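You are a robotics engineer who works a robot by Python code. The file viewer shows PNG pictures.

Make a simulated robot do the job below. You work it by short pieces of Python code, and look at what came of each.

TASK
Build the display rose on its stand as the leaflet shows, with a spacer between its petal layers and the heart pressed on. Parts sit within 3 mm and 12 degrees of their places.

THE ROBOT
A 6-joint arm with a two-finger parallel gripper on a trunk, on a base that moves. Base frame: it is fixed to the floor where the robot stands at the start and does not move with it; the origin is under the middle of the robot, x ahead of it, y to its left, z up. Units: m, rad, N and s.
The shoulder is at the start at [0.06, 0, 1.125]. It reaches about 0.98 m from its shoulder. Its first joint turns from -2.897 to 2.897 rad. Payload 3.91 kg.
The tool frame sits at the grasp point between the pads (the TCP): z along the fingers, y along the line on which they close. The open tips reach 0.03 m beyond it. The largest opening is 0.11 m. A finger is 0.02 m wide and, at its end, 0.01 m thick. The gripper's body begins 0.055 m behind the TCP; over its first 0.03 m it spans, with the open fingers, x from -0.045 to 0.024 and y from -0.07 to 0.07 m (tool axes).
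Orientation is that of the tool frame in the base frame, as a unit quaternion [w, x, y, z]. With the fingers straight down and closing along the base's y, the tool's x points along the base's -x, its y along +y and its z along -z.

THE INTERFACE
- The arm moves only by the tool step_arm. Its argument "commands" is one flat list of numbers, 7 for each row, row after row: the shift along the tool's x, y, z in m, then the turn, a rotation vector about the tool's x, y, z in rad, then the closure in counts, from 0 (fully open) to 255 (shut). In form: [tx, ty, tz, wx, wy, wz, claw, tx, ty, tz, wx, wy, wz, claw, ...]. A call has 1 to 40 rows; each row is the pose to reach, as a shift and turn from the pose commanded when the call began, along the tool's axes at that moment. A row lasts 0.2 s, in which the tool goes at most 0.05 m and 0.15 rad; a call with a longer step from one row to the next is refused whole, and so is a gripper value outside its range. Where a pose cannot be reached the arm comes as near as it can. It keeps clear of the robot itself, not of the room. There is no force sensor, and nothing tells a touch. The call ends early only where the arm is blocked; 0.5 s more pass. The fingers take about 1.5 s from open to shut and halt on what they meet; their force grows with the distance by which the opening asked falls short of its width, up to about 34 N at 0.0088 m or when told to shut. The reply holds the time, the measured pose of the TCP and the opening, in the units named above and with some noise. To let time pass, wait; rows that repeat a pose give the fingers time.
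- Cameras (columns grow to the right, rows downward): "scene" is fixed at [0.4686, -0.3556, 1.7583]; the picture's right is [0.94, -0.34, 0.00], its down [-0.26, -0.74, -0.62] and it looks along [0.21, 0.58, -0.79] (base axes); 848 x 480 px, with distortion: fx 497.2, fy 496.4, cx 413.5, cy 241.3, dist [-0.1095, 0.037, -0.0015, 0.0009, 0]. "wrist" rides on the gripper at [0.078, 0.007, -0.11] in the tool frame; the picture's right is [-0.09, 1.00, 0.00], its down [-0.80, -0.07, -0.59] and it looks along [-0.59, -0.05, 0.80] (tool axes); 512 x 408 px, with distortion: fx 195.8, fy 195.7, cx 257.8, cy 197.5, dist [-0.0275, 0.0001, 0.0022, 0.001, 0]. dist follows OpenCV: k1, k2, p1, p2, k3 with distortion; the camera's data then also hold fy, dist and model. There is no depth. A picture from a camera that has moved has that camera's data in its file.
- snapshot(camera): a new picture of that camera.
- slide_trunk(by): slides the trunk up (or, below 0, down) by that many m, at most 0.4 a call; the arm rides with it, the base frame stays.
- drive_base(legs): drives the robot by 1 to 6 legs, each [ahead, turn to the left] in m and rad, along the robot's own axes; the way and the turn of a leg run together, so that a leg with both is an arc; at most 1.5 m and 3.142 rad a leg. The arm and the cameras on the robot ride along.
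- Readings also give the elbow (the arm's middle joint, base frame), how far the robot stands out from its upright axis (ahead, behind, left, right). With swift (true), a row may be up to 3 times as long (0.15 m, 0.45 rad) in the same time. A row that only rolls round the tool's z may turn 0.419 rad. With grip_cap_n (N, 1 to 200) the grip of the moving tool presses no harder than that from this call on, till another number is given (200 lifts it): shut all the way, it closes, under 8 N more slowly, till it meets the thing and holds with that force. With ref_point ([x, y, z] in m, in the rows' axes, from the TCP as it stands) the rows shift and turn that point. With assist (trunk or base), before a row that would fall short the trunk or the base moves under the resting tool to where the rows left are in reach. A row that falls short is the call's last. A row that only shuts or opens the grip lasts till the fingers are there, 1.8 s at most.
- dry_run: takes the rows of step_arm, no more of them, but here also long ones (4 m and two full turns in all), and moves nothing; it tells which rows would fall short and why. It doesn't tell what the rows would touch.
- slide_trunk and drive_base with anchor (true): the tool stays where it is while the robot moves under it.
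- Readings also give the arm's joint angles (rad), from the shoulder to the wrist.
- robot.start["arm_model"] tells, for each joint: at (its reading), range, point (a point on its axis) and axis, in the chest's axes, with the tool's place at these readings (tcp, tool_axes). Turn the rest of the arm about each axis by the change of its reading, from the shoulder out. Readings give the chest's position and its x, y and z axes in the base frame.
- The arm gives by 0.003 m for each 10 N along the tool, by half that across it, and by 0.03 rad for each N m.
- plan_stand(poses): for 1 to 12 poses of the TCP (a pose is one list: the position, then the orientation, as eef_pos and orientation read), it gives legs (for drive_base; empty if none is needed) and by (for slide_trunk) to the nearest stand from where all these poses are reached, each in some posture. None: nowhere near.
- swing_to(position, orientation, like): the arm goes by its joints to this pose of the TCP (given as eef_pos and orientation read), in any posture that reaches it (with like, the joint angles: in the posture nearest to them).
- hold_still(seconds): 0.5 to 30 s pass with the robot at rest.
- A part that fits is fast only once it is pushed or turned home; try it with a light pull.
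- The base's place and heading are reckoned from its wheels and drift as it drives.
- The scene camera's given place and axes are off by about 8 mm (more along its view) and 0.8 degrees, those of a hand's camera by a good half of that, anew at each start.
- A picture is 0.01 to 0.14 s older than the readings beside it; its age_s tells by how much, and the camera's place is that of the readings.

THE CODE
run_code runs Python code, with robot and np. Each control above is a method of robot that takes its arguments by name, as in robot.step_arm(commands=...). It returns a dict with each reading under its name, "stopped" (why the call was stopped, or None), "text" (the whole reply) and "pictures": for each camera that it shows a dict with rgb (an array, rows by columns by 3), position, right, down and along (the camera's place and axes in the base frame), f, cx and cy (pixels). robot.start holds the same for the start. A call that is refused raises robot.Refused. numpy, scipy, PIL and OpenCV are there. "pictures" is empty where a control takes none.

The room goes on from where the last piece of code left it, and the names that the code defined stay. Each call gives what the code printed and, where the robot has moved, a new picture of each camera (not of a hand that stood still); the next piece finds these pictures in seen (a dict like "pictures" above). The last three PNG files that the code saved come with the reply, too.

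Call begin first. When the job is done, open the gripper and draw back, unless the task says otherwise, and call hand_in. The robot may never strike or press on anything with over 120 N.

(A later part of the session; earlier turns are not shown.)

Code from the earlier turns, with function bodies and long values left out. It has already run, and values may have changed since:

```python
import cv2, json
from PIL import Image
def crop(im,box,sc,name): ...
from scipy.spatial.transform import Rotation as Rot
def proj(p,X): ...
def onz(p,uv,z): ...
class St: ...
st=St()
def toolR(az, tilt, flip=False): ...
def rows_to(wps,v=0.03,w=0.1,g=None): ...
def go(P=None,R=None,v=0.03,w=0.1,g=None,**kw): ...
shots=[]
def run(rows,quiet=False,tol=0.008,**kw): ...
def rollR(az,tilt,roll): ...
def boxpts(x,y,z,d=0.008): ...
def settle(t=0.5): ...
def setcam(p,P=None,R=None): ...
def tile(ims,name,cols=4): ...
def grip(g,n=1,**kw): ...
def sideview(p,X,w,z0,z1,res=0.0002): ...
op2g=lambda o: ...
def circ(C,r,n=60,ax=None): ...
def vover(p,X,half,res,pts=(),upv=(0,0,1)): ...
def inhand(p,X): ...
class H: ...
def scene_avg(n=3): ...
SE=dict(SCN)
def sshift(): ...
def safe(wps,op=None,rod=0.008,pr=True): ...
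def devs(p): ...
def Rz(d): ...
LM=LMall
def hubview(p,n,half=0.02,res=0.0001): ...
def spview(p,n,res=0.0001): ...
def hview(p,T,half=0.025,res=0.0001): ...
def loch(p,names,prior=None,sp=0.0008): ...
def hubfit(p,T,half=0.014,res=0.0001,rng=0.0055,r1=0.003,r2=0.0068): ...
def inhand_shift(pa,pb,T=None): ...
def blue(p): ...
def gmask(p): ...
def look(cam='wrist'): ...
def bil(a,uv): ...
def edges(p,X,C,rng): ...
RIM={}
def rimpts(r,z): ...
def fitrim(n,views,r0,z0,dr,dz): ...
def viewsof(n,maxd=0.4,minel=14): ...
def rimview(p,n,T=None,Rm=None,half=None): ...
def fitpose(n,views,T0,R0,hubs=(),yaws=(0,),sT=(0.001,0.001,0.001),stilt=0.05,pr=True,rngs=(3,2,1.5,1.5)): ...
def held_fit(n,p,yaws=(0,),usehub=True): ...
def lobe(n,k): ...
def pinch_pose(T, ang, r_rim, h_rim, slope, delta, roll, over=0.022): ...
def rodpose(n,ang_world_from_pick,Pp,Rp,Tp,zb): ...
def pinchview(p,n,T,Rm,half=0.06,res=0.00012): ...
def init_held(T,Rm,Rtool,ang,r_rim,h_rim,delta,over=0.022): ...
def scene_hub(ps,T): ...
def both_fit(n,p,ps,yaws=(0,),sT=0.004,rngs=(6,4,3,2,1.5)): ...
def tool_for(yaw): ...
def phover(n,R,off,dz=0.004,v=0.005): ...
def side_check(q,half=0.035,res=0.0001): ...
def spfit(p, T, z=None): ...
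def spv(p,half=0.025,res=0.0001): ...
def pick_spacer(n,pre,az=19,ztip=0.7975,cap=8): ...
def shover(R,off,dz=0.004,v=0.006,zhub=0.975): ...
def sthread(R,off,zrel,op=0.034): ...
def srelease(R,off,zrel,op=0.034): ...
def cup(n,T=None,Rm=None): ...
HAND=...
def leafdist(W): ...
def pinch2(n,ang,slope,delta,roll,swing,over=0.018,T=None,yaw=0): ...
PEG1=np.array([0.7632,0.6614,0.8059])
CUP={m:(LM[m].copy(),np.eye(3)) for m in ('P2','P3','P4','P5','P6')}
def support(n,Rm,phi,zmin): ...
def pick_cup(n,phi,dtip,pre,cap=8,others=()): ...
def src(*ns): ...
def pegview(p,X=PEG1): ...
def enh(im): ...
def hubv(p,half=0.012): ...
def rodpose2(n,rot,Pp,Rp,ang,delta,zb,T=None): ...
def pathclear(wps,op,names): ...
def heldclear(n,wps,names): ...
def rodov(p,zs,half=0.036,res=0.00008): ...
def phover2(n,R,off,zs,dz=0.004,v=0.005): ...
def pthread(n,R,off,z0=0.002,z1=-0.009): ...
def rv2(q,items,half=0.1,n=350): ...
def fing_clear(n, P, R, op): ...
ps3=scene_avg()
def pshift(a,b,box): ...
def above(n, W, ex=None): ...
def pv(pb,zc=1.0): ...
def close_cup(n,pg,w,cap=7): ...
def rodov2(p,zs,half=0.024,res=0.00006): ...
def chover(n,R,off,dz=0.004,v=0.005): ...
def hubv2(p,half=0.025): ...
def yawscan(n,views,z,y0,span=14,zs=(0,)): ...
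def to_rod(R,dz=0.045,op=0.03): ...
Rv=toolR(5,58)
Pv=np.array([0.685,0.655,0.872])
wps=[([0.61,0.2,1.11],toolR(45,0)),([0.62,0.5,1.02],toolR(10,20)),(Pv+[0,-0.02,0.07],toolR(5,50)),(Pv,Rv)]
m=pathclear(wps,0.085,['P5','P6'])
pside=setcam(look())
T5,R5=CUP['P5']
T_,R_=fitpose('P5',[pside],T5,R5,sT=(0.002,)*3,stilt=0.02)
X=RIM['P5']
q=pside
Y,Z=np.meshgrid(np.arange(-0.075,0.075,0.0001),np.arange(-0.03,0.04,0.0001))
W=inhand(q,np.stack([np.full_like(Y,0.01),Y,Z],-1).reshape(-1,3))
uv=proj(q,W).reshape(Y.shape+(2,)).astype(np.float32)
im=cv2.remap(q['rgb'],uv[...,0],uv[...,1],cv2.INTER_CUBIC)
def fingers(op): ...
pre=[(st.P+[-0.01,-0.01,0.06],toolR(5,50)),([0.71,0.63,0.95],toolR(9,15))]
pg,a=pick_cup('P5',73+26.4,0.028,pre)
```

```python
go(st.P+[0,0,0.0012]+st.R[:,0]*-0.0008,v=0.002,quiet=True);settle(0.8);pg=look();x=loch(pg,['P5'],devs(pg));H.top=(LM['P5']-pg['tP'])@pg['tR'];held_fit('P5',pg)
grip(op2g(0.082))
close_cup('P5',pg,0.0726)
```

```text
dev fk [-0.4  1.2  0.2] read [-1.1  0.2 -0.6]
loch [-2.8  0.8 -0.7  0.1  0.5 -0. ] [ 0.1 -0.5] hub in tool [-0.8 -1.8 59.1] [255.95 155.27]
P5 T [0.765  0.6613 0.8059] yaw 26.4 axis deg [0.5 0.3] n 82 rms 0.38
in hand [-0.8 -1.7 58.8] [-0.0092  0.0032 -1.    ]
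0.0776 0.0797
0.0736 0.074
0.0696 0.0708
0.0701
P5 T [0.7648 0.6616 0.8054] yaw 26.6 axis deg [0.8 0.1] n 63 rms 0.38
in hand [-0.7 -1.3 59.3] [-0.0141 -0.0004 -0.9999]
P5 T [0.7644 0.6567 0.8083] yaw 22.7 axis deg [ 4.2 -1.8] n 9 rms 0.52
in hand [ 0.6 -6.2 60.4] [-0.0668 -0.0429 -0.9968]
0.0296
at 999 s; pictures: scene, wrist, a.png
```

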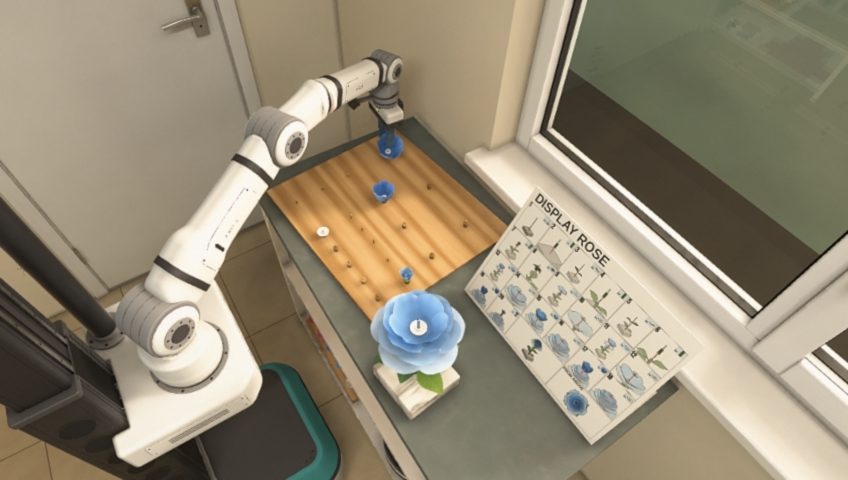

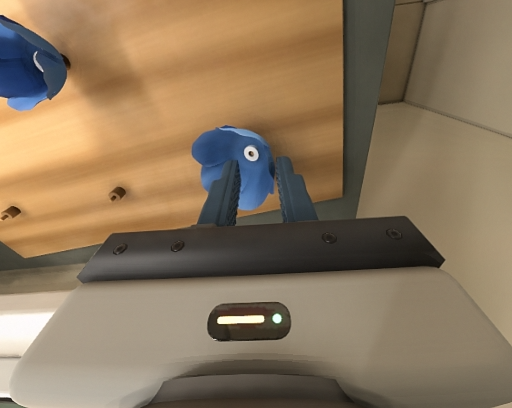

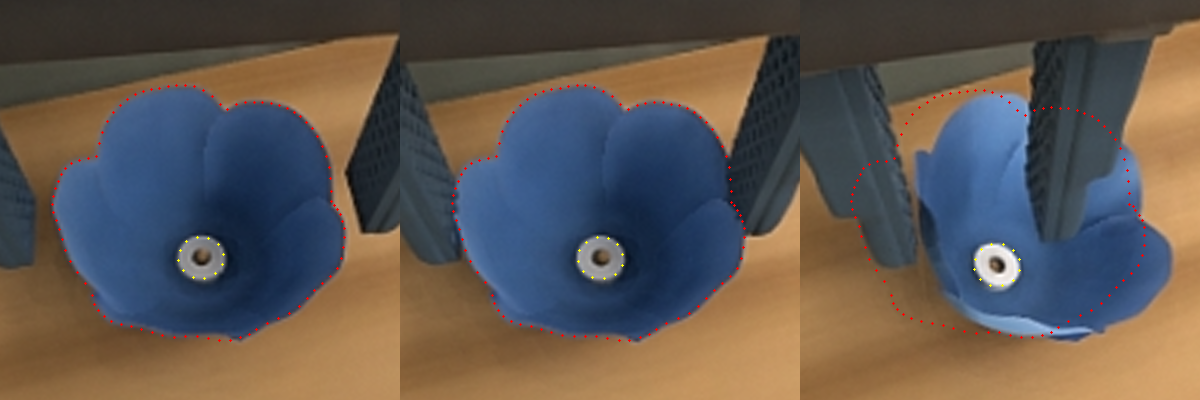

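```python
q=shots[-1];print(q['id'],q['op'],st.last['opening'])
w=dict(q);w['rgb']=seen['wrist']['rgb'];w.pop('blue',None);w.pop('gm',None);w.pop('grad',None)
T0=LM['P5'];best=[];ytool=q['tR'][:,1];xt=q['tR'][:,0]
for th in np.arange(5,40,2.5):
  for ph in (-30,-15,0,15,30):
   for dz in (0,0.002,0.004):
    for y in (-10,0,10):
        u=Rz(ph)@(-ytool);Rd=Rot.from_rotvec(np.cross([0,0,1.],u)*np.radians(th)).as_matrix();Rm=Rd@Rz(26.4+y);Xh=hubfit(w,T0+[0,0,dz]-ytool*0.004,rng=0.004)[0] if (th==5 and ph==-30 and y==-10) else Xh
        T=onz(w,proj(w,Xh)[0],T0[2]+dz);X=RIM['P5']@Rm.T+T;E,nrm,good=edges(w,X,T,3.0);e=np.sum((E-proj(w,X))*nrm,1);best.append((np.sum(np.exp(-e[good]**2/(2*1.2**2))),th,ph,dz,y,T,Rm))
best.sort(key=lambda a:-a[0]);print([b[:5] for b in best[:4]]);T,Rm=fitpose('P5',[w],best[0][5],best[0][6],sT=(0.002,)*3,stilt=0.2)
print('hub - peg',((T-T0)@q['tR']*1000).round(1),'axis in tool',Rm[:,2]@q['tR'])
tile([vover(k,T0+[0,0,0.015],0.06,0.00015,[RIM['P5']@Rm.T+T,circ(T0,0.002,8)],-xt) for k in (q,w)],'a.png',2)
crop(seen['scene']['rgb'],(360,110,420,170),14,'b.png')
```

```text
296 0.0296 0.0296
[(np.float64(42.756912987374605), np.float64(22.5), 0, 0, 0), (np.float64(41.60786862092699), np.float64(20.0), 0, 0, 0), (np.float64(37.09734963576166), np.float64(22.5), 0, 0.002, 0), (np.float64(35.990596498936696), np.float64(20.0), 0, 0.002, 0)]
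P5 T [0.7684 0.6547 0.8029] yaw 24.1 axis deg [  0.4 -18.7] n 53 rms 0.63
hub - peg [-2.3 -7.   2.7] axis in tool [ 0.0474 -0.3238 -0.945 ]
at 999 s; pictures: a.png, b.png
```

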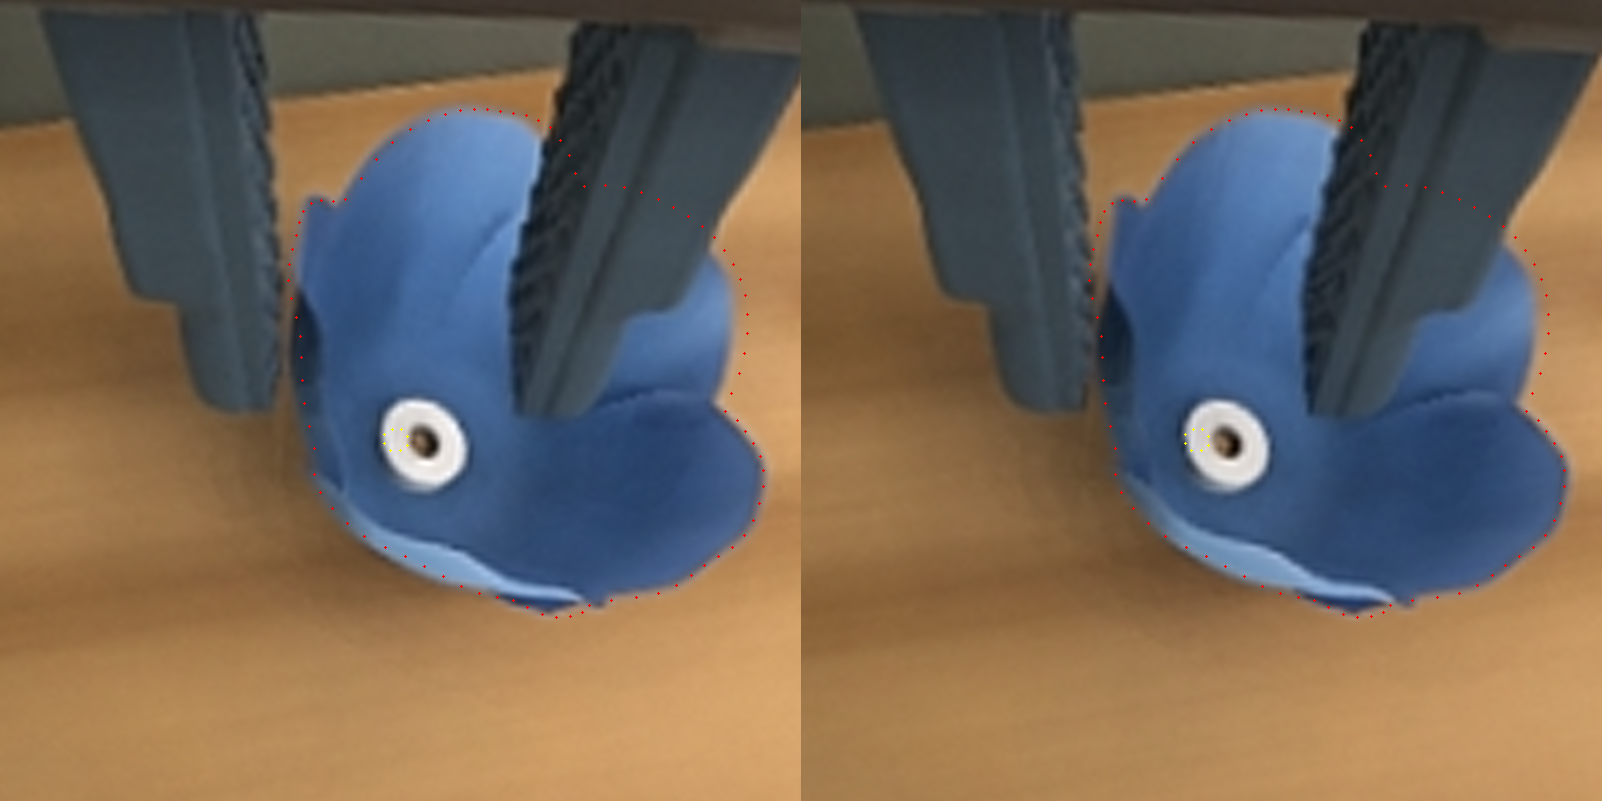

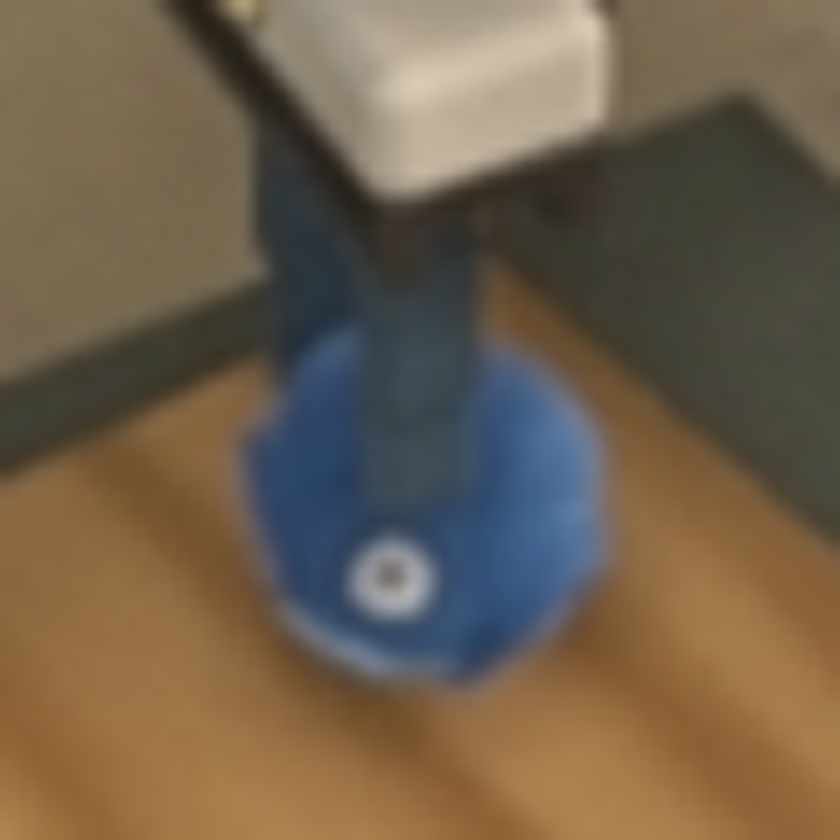

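```python
P0=st.P.copy();yt=st.R[:,1].copy()
rows=[(P0+yt*(o-0.0296)/2,st.R,op2g(o)) for o in (0.034,0.038,0.042,0.046,0.050,0.054,0.058)]
run(rows,quiet=True);settle(1.0);p=setcam(look());print(st.last['opening']);devs(p)
Image.fromarray(vover(p,T0+[0,0,0.015],0.06,0.00015,[circ(T0,0.002,8)],-xt)).save('a.png');ps=scene_avg()
crop(ps['rgb'],(360,110,420,170),14,'b.png')
for nme,box in (('s5',(312,222,332,242)),('P6',(370,178,396,204)),('heart',(396,264,416,286)),('left corner',(262,182,290,205)),('corner',(488,215,510,245))):
    try: print(nme,pshift(ps3['rgb'],ps['rgb'],box))
    except Exception as e: print(nme,'fail')
```

```text
0.0585
dev fk [-0.5 -0.6 -0.7] read [-1.   0.1 -0.3]
s5 (0.993, array([0.03, 0.15], dtype=float32))
P6 (0.891, array([-0.17, -0.18], dtype=float32))
heart (0.908, array([0.05, 0.31], dtype=float32))
left corner fail
corner (0.997, array([-0.07,  0.04], dtype=float32))
at 1003 s; pictures: scene, wrist, a.png, b.png
```

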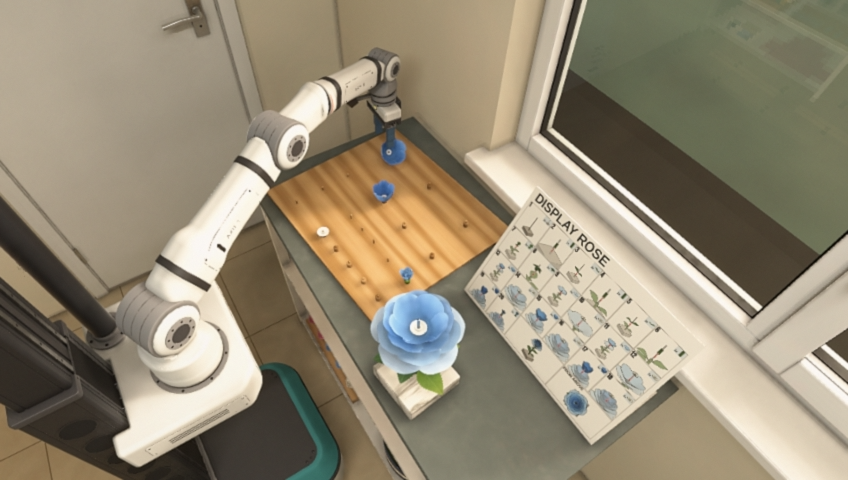

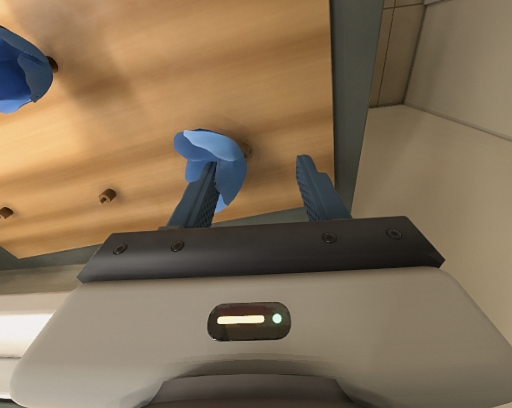

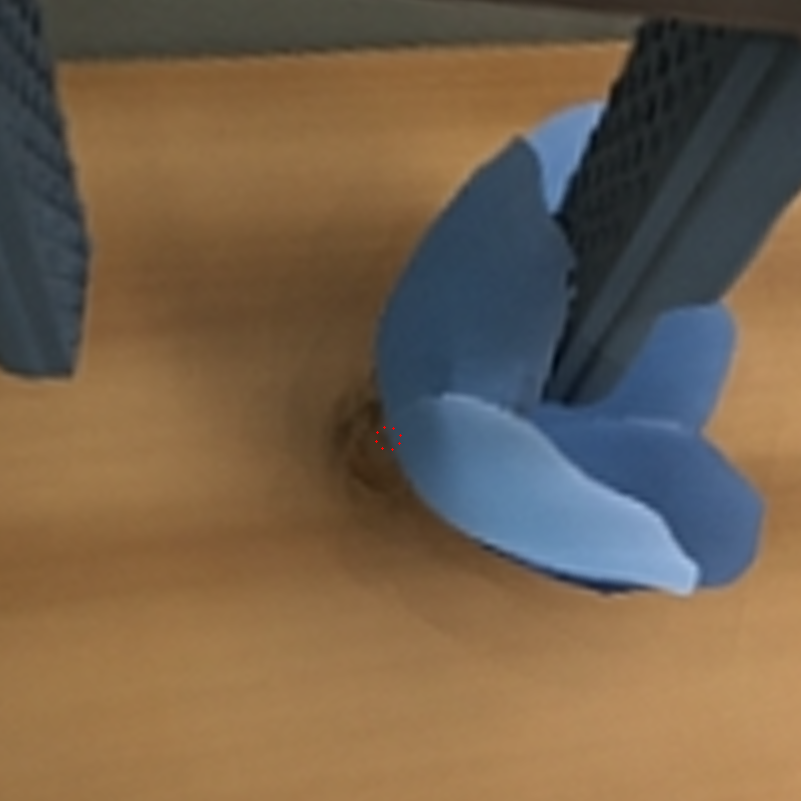

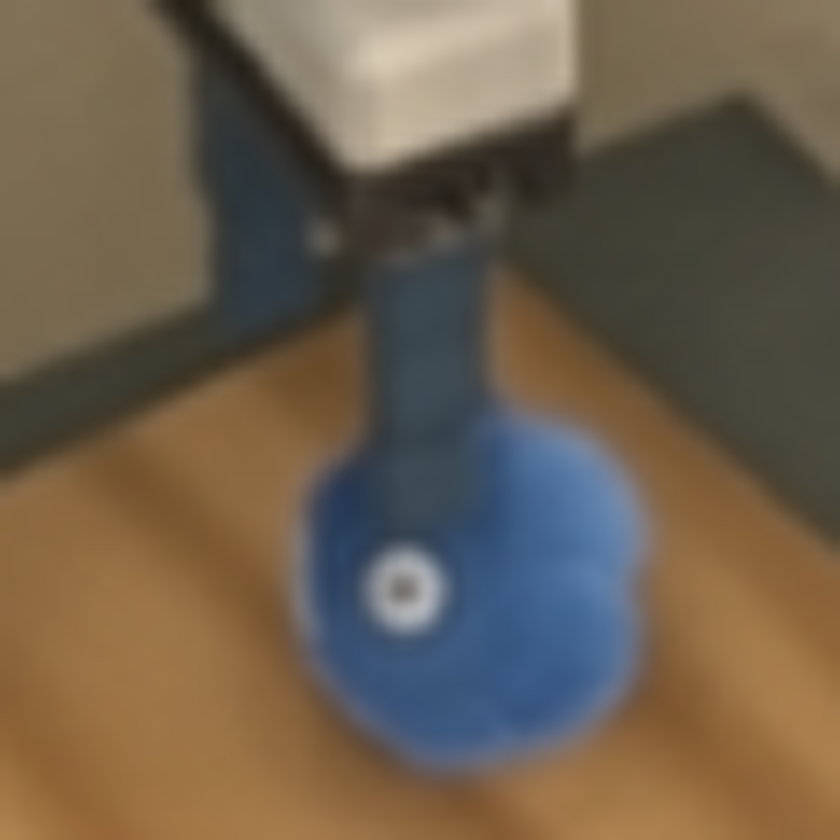

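```python
p=look();setcam(p,p['cP']+(pg['tP']-pg['cP']),pg['tR']);pt=p;ps=scene_avg()
Xh=hubfit(ps,T0+np.array([0,-0.006,0]),rng=0.005,r1=0.0026,r2=0.0062)[0];print('scene hub on z0',Xh)
# local offset of the scene camera at this peg, from P1's and P5's earlier pictures
X5=hubfit(SE,np.array([0.7632,0.6614,0.8059]),rng=0.005,r1=0.0026,r2=0.0062)[0];print('scene offset',(X5-PEG1)*1000)
psl=dict(ps);psl['position']=ps['position']-(X5-PEG1)
uvh=proj(ps,Xh)[0];best=[]
for th in np.arange(30,66,4):
  for ph in (-30,-15,0,15,30,45):
   for dz in (-0.003,0,0.003):
    for y in (-20,-10,0,10,20):
        u=Rz(ph)@(-ytool);Rd=Rot.from_rotvec(np.cross([0,0,1.],u)*np.radians(th)).as_matrix();Rm=Rd@Rz(26.4+y)
        T=onz(psl,uvh,T0[2]+dz);X=RIM['P5']@Rm.T+T;sc=0
        for w in (p,psl):
            E,nrm,good=edges(w,X,T,3.0);e=np.sum((E-proj(w,X))*nrm,1);sc+=np.sum(np.exp(-e[good]**2/(2*1.2**2)))
        best.append((sc,th,ph,dz,y,T,Rm))
best.sort(key=lambda a:-a[0]);print([np.round(b[:5],3).tolist() for b in best[:5]]);T,Rm=fitpose('P5',[p,psl],best[0][5],best[0][6],[(psl,uvh)],sT=(0.002,)*3,stilt=0.2)
print('hub - peg (tool axes)',((T-T0)@p['tR']*1000).round(1),'axis in tool',Rm[:,2]@p['tR'],'tilt',np.degrees(np.arccos(Rm[2,2])))
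F=inhand(p,np.array([[x,-p['op']/2-t,z] for x in (-.01,.01) for t in (0,0.01) for z in (0.03,0.02,0.01)]))
tile([vover(k,T0+[0,-0.015,0.012],0.06,0.00015,[RIM['P5']@Rm.T+T,np.vstack([circ(T0,0.002,8),circ(T,0.007,16,Rm[:,2])]),F],up_) for k,up_ in ((p,-xt),(psl,(0,0,1)))],'a.png',2)
L=(RIM['P5']@Rm.T+T-p['tP'])@p['tR'];print((L[12:26]*1000).round(1));print('lowest',cup('P5',T,Rm)[:,2].min())
```

```text
scene hub on z0 [0.7678 0.6573 0.8056]
scene offset [-0.2  0.5  0. ]
[[85.977, 50.0, 0.0, 0.003, 0.0], [82.528, 46.0, 0.0, 0.003, 10.0], [82.416, 50.0, 0.0, 0.003, 10.0], [80.374, 46.0, 0.0, 0.003, 0.0], [78.177, 50.0, 0.0, -0.003, -20.0]]
P5 T [0.7673 0.6538 0.8087] yaw 22.3 axis deg [ 11.3 -42.5] n 116 rms 0.41
hub - peg (tool axes) [-1.1 -7.7 -3.1] axis in tool [-0.073  -0.7641 -0.6409] tilt 50.150577580620535
[[-21.1 -27.6  13.5]
 [-19.  -27.7  11.6]
 [-16.6 -28.1  10.2]
 [-14.1 -28.5   9.1]
 [-11.6 -28.8   8.1]
 [ -9.1 -29.1   7.2]
 [ -6.6 -29.5   6.6]
 [ -4.  -30.1   6.5]
 [ -1.5 -30.7   6.9]
 [  1.  -31.    7.5]
 [  3.5 -31.    8.3]
 [  6.  -30.6   9.3]
 [  8.5 -30.   10.8]
 [ 10.8 -29.5  13. ]]
lowest 0.795984988934792
at 1003 s; pictures: a.png
```

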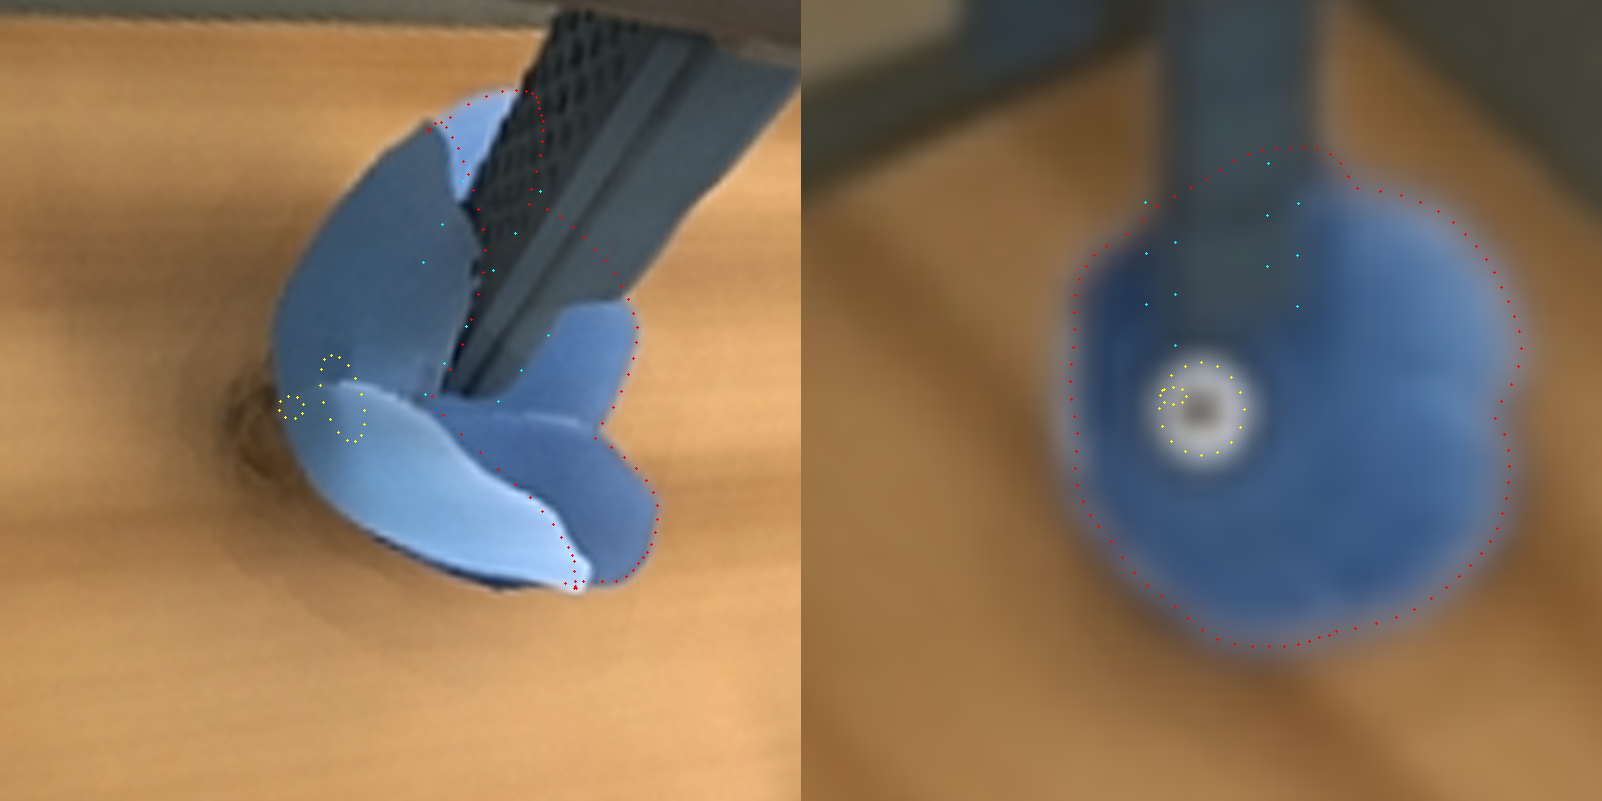

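```python
ims=[]
def tv(p): return vover(p,T0+[0,-0.005,0.012],0.06,0.0002,[circ(T0,0.002,8)],-xt)[:600,:600]
for ops in ((0.054,0.050,0.046,0.042),(0.038,0.034,0.030,0.026),(0.022,0.018,0.014)):
    run([(st.P,st.R,op2g(o)) for o in ops],quiet=True,grip_cap_n=8);settle(0.5);p=look();setcam(p,pt['tP'],pt['tR']);print(st.last['opening']);ims.append(tv(p))
tile(ims,'a.png',3)
```

```text
0.0437
0.0253
0.0138
at 1009 s; pictures: scene, wrist, a.png
```

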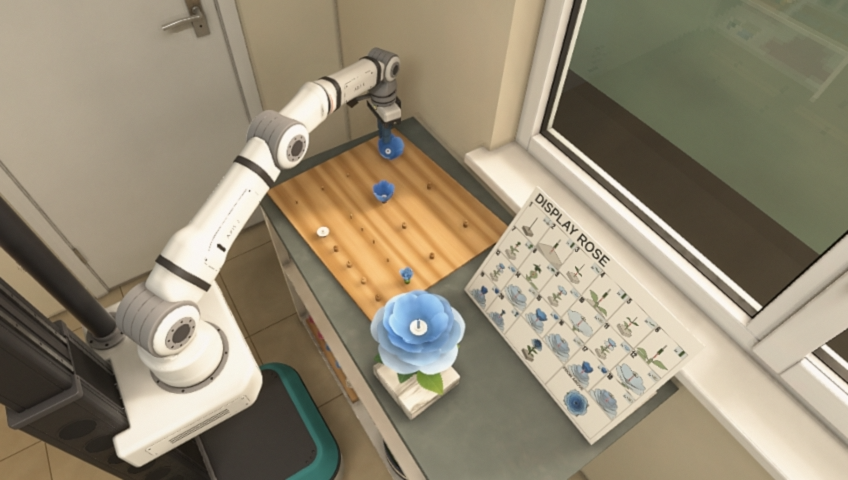

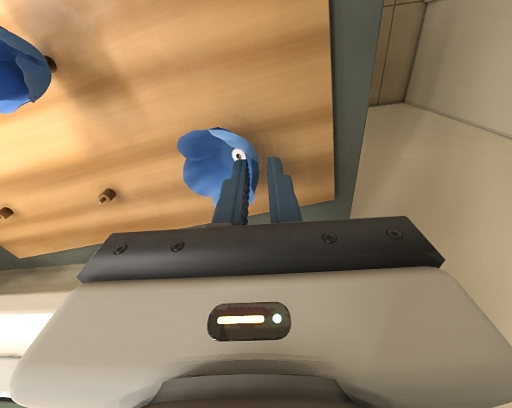

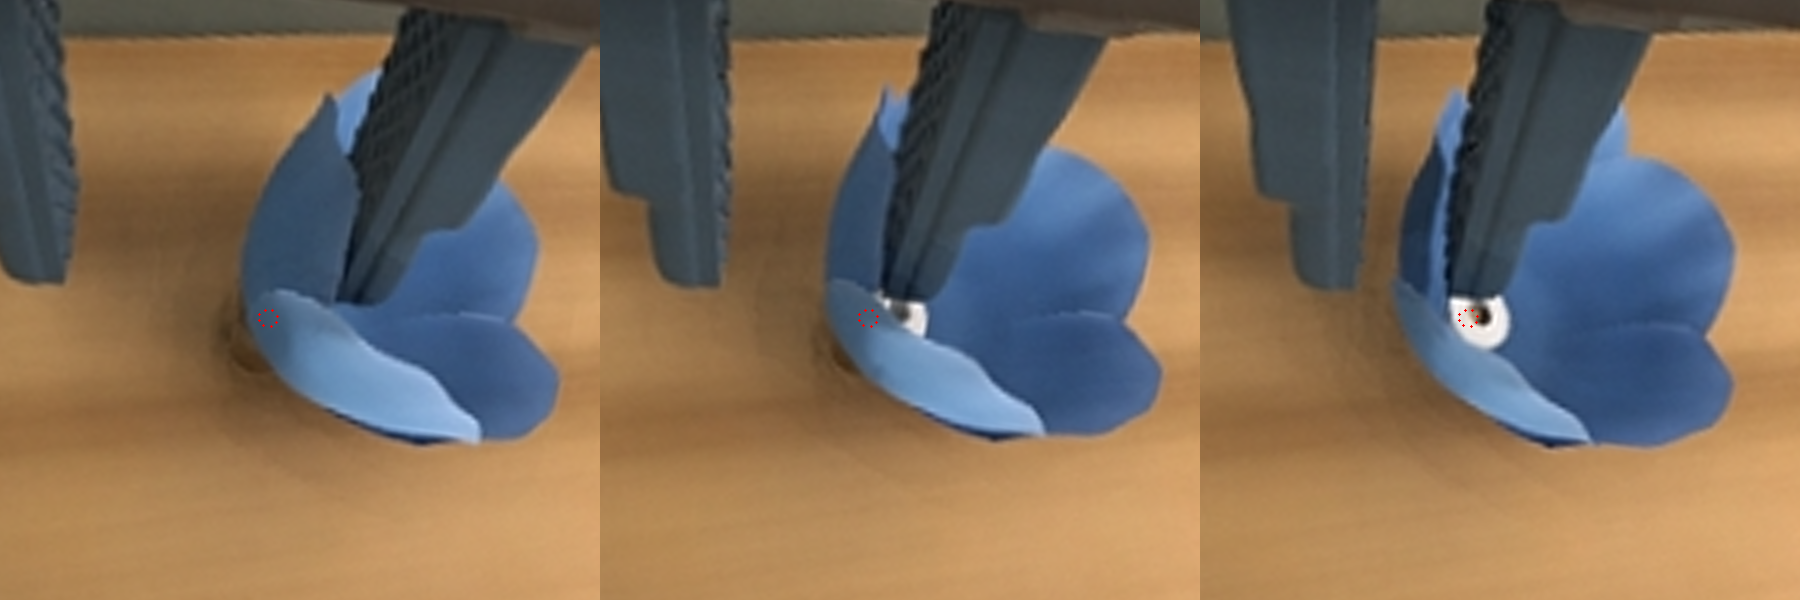

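```python
def search_fit(w,views,th_rng,T_init,yaws=(-10,0,10),phs=(-20,0,20),hubuv=None):
    best=[]
    for th in th_rng:
      for ph in phs:
        for dz in (-0.002,0,0.002,0.004):
          for y in yaws:
            u=Rz(ph)@(-ytool);Rd=Rot.from_rotvec(np.cross([0,0,1.],u)*np.radians(th)).as_matrix();Rm=Rd@Rz(26.4+y)
            T=onz(w,hubuv,T_init[2]+dz);X=RIM['P5']@Rm.T+T;sc=0
            for v_ in views:
                E,nrm,good=edges(v_,X,T,3.0);e=np.sum((E-proj(v_,X))*nrm,1);sc+=np.sum(np.exp(-e[good]**2/(2*1.2**2)))
            best.append((sc,th,ph,dz,y,T,Rm))
    best.sort(key=lambda a:-a[0]);print([np.round(b[:5],3).tolist() for b in best[:3]]);return fitpose('P5',views,best[0][5],best[0][6],[(w,hubuv)],sT=(0.002,)*3,stilt=0.2)
ps=scene_avg();psl=dict(ps);psl['position']=ps['position']-(X5-PEG1)
uvh=proj(psl,hubfit(psl,T0+np.array([0,-0.003,0]),rng=0.005,r1=0.0026,r2=0.0062)[0])[0]
T,Rm=search_fit(psl,[p,psl],np.arange(15,40,3),T0,hubuv=uvh)
print('hub - peg (tool axes)',((T-T0)@p['tR']*1000).round(1),'axis in tool',Rm[:,2]@p['tR'],'tilt',np.degrees(np.arccos(Rm[2,2])))
L=(RIM['P5']@Rm.T+T-p['tP'])@p['tR'];print((L[14:26]*1000).round(1))
tile([vover(k,T0+[0,-0.005,0.012],0.06,0.00015,[RIM['P5']@Rm.T+T,np.vstack([circ(T0,0.002,8),circ(T,0.007,16,Rm[:,2])])],up_) for k,up_ in ((p,-xt),(psl,(0,0,1)))],'a.png',2)
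```

```text
[[115.916, 30.0, 0.0, 0.002, -10.0], [108.995, 27.0, 0.0, 0.002, -10.0], [105.288, 33.0, 0.0, 0.002, -10.0]]
P5 T [0.7663 0.659  0.8074] yaw 14.7 axis deg [  4.9 -26.3] n 135 rms 0.58
hub - peg (tool axes) [-1.  -2.4 -1.8] axis in tool [-0.0081 -0.4674 -0.884 ] tilt 27.881460938558945
[[-19.7  -6.3  13.9]
 [-17.3  -5.8  12.7]
 [-14.9  -5.3  11.6]
 [-12.5  -4.8  10.6]
 [-10.   -4.5   9.9]
 [ -7.4  -4.5   9.5]
 [ -4.8  -4.8   9.6]
 [ -2.2  -4.9  10. ]
 [  0.3  -4.7  10.6]
 [  2.8  -4.3  11.7]
 [  5.3  -3.9  13.2]
 [  7.6  -3.9  15.4]]
at 1009 s; pictures: a.png
```

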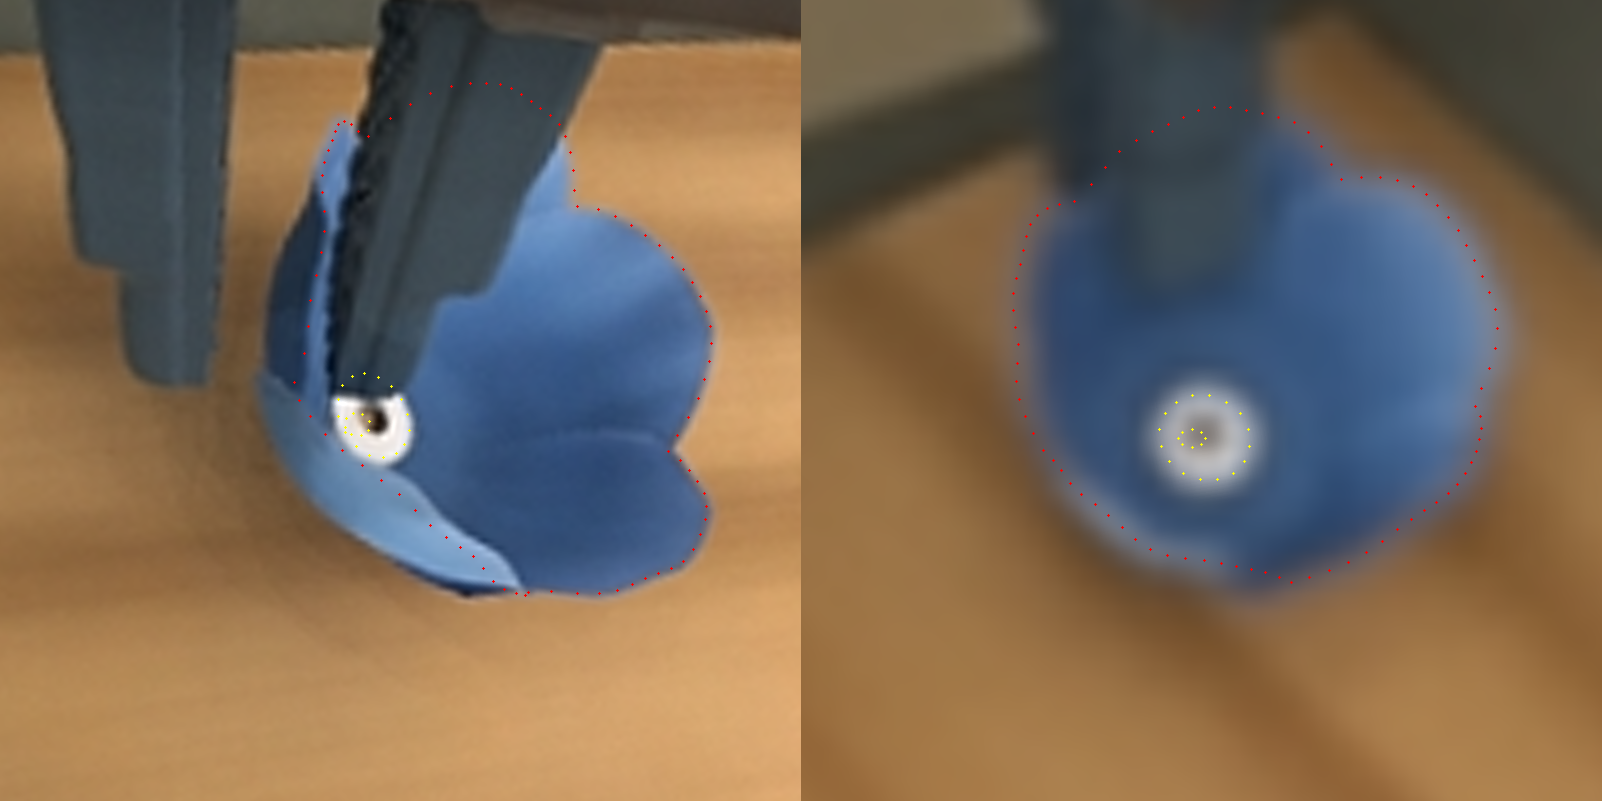

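```python
P1_=st.P.copy();ims=[]
def rr(d,o): return (P1_+yt*(d+(o-0.014)/2),st.R,op2g(o))
for rows in ([rr(0.001,0.018),rr(0.002,0.022),rr(0.003,0.026),rr(0.004,0.030),rr(0.005,0.034),rr(0.006,0.034),rr(0.007,0.034)],[rr(d/1000,0.034) for d in range(8,14)],[rr(d/1000,0.034) for d in range(14,19)]):
    run(rows,quiet=True);settle(1.0);p=look();setcam(p,p['cP']+(pg['tP']-pg['cP']),pg['tR']);print(st.last['opening']);ims.append(tv(p))
tile(ims,'a.png',3)
```

```text
0.0338
0.0338
0.0338
at 1017 s; pictures: scene, wrist, a.png
```

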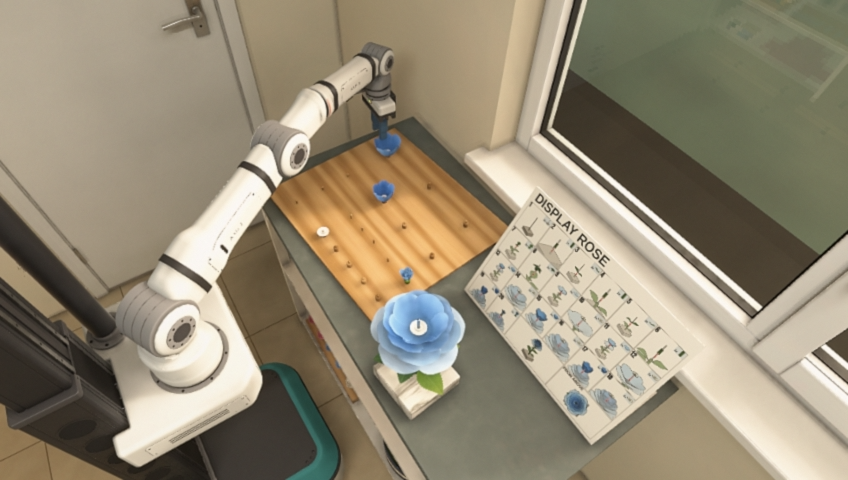

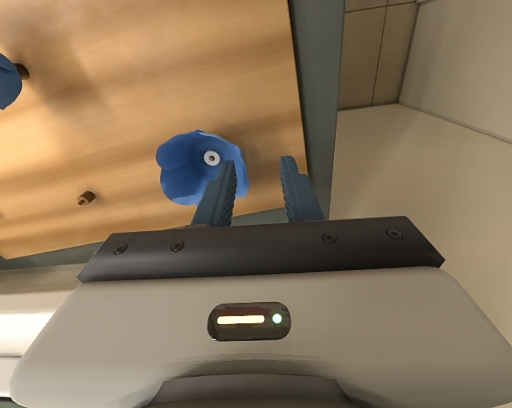

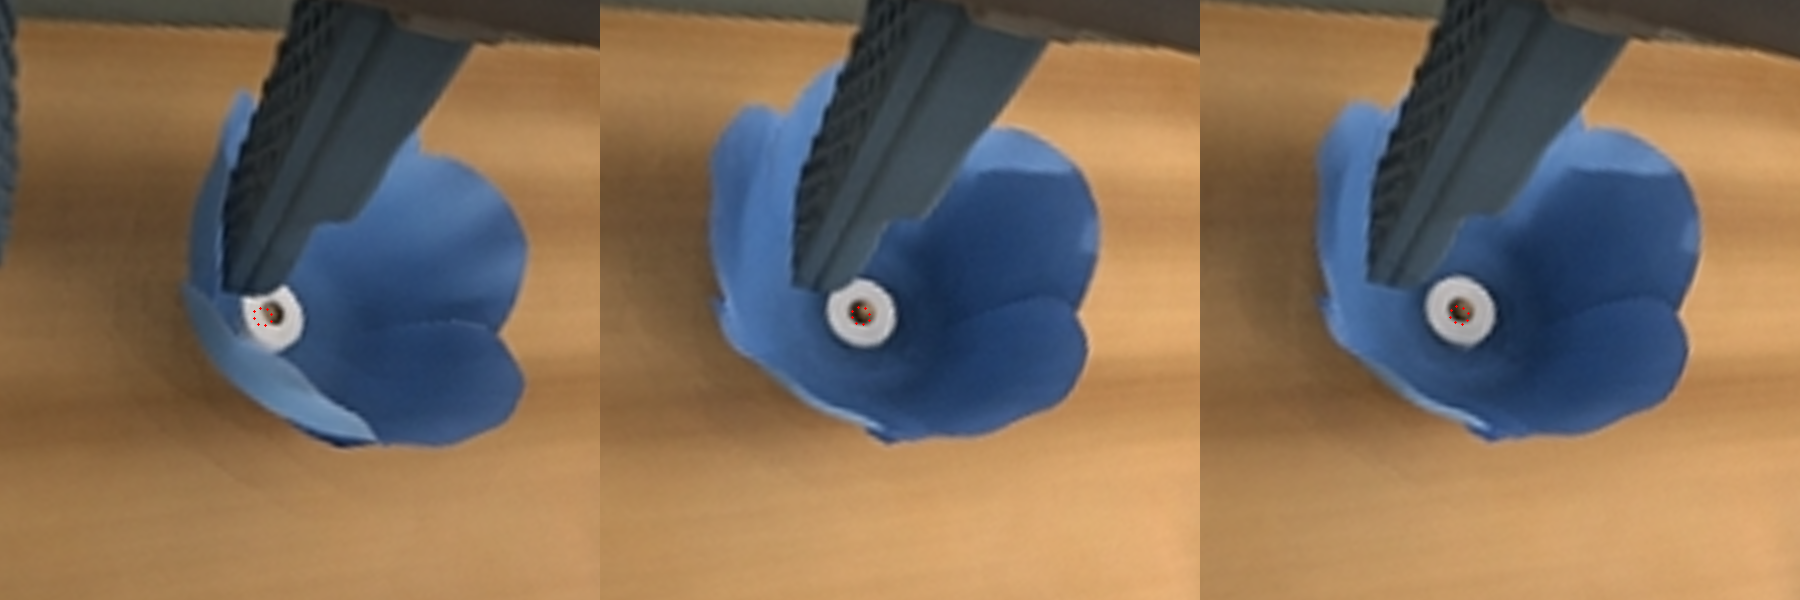

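```python
go(st.P-yt*0.008,v=0.003,quiet=True);go(st.P+[0,0,0.022],v=0.005,quiet=True);safe([(st.P-yt*0.035+[-0.005,0,0.005],st.R)]);go(st.P-yt*0.035+[-0.005,0,0.005],v=0.01,quiet=True);settle(0.8)
p=look();x=loch(p,['P5'],devs(p));T,Rm=fitpose('P5',[p],LM['P5'],Rz(15),yaws=np.arange(-15,16,2));y5=np.degrees(np.arctan2(Rm[1,0],Rm[0,0]));CUP['P5']=(LM['P5'].copy(),Rz(y5));a=rimview(p,'P5',T,Rm)
X=RIM['P5'];print(np.c_[np.degrees(np.arctan2(X[:,1],X[:,0]))%360,np.hypot(X[:,0],X[:,1])*1000,X[:,2]*1000][31:43].round(1))
ANG=146+y5;Pp,Rp=pinch2('P5',ANG,73,0,-90,0,over=0.015,yaw=y5);Ppre=Pp-Rp[:,2]*0.03
wps=[(np.array([0.71,0.65,0.93]),rollR(0,8,-45)),(Ppre+[0,0,0.03],Rp),(Ppre,Rp)]
safe(wps+[(Pp,Rp)],op=0.02);m=pathclear(wps,0.034,['P5','P6']);assert min(m.values())>0.008
run(rows_to(wps[:-1],0.02,0.07,g=op2g(0.018)),quiet=True);go(Ppre,Rp,v=0.005,quiet=True);settle(1.0);p=look();x=loch(p,['P5'],devs(p))
T_,R_=fitpose('P5',[p],*CUP['P5']);tile([a,cv2.resize(pinchview(p,'P5',*CUP['P5'],0.05,0.0002),(400,400))],'a.png',2)
```

```text
{'body_rod': 0.591, 'body_z': 0.949, 'fing_rod': 0.627, 'fing_z': 0.864, 'arm_rod': 0.357, 'dq': np.float64(0.14), 'err': np.float64(0.0), 'j6': np.float64(1.38)} [-0.43  1.06  0.    0.71  0.    1.38  0.51]
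dev fk [-1.2  0.3  0.1] read [-1.8 -0.1 -0.9]
loch [-3.8  0.4 -0.7  0.1  0.8  0. ] [ 0.1 -0.6] hub in tool [-6.7 -1.6 90.1] [256.87 148.44]
P5 T [0.7651 0.6615 0.8062] yaw 14.3 axis deg [ 0.5 -0.1] n 71 rms 0.35
[[124.   37.8  33.7]
 [128.   37.5  34.8]
 [132.   37.1  35.7]
 [136.   36.9  36.2]
 [140.   36.9  36.5]
 [144.   36.9  36.7]
 [148.   36.7  36.6]
 [152.   36.2  36.2]
 [156.   35.8  35.5]
 [160.   36.   34.6]
 [164.   36.4  33.7]
 [168.   36.5  32.9]]
{'body_rod': 0.547, 'body_z': 0.892, 'fing_rod': 0.616, 'fing_z': 0.82, 'arm_rod': 0.359, 'dq': np.float64(0.08), 'err': np.float64(0.0), 'j6': np.float64(1.01)} [-0.56  0.93  0.    1.1  -0.32  1.01 -0.27]
{'P5': 0.022, 'P6': 0.115, 'heart': 0.351, 'rose': 0.468, 'leaf': 0.417}
dev fk [ 0.  -0.5  1.4] read [ 1.  -0.1  0.9]
loch [-2.9  0.1 -0.   0.2  1.  -0. ] [ 0.7 -0.2] hub in tool [ -0.9 -27.3  91. ] [231.93 144.58]
P5 T [0.7661 0.6625 0.8057] yaw 15.3 axis deg [-2.8 -3.3] n 71 rms 0.61
at 1027 s; pictures: scene, wrist, a.png
```

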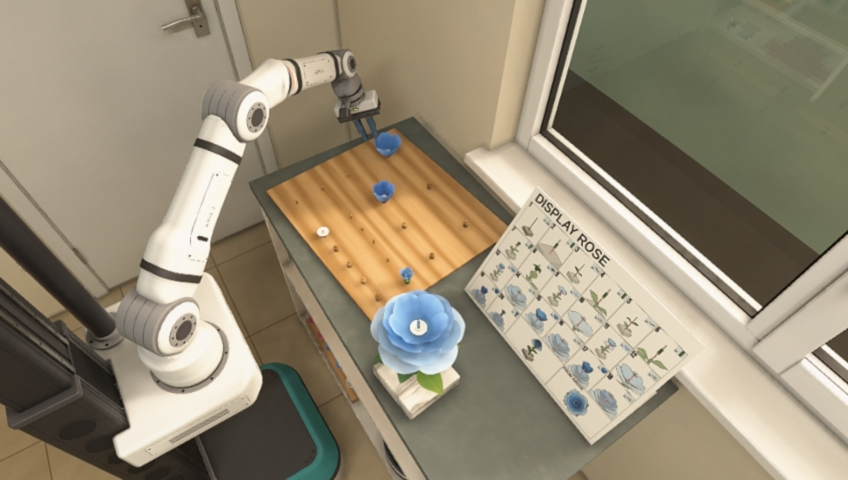

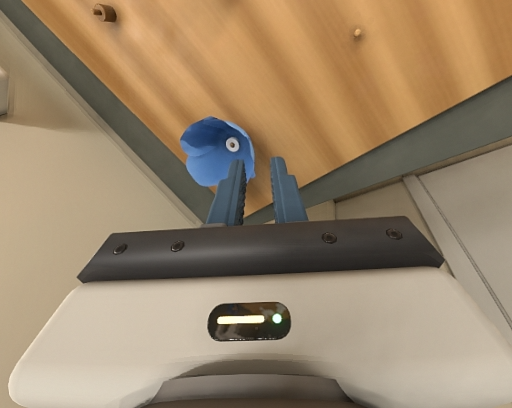

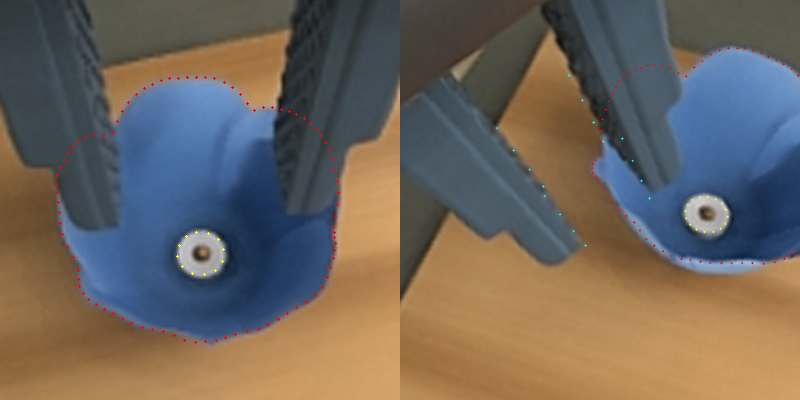

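```python
Pp2=Pp-x[:3]*0.9-Rp[:,1]*0.002
go(Pp2-Rp[:,2]*0.022,Rp,v=0.003,quiet=True);go(Pp2,Rp,v=0.003,quiet=True);settle(0.8);p=look();x=loch(p,['P5'],x[:3]);pg=p
H.top=(CUP['P5'][0]-p['tP'])@p['tR'];H.R=p['tR'].T@CUP['P5'][1];H.ax=H.R[:,2].copy();H.h=0.006
ims=[pinchview(p,'P5',*CUP['P5'],0.05,0.0002)]
for op in (0.012,0.008,0.0045):
    run([(st.P,st.R,op2g(op))],quiet=True,grip_cap_n=7);settle(1.0);p=look();setcam(p,pg['tP'],pg['tR']);print(op,st.last['opening'])
    ims.append(pinchview(p,'P5',*CUP['P5'],0.05,0.0002))
tile(ims,'a.png',4)
```

```text
loch [-3.9  1.1 -0.3  0.3  0.3  0.1] [0.4 0.1] hub in tool [  0.6 -24.3  60.4] [231.47 154.97]
0.012 0.0121
0.008 0.0095
0.0045 0.0047
at 1037 s; pictures: scene, wrist
```

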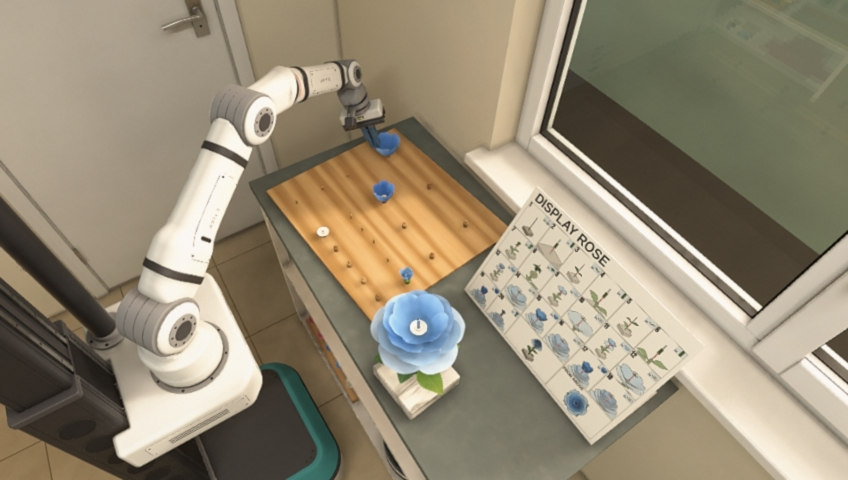

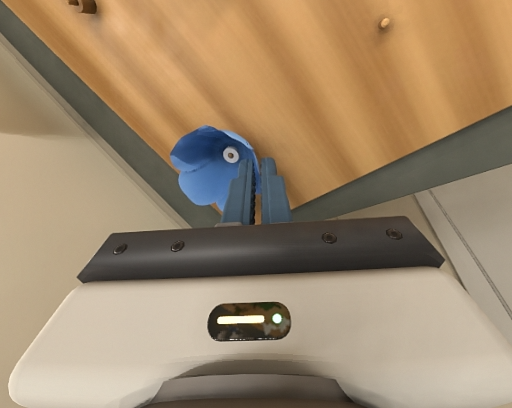

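```python
tile(ims,'b.png',2)
grip(255,grip_cap_n=15);settle(1.0);p1=setcam(look());print(st.last['opening'])
go(st.P+[0,0,0.003],v=0.001,quiet=True);settle(2.0);p2=setcam(look());print(st.last['opening'])
def ih(q,n='P5',half=0.05): 
    T=inhand(q,H.top);return vover(q,inhand(q,H.top+H.ax*0.015),half,half/250,[RIM[n]@(q['tR']@H.R).T+T,circ(T,0.007,16,q['tR']@H.ax)])[:500,:500]
tile([ih(p1),ih(p2)],'a.png',2)
```

```text
0.0037
0.004
at 1042 s; pictures: scene, wrist, b.png, a.png
```

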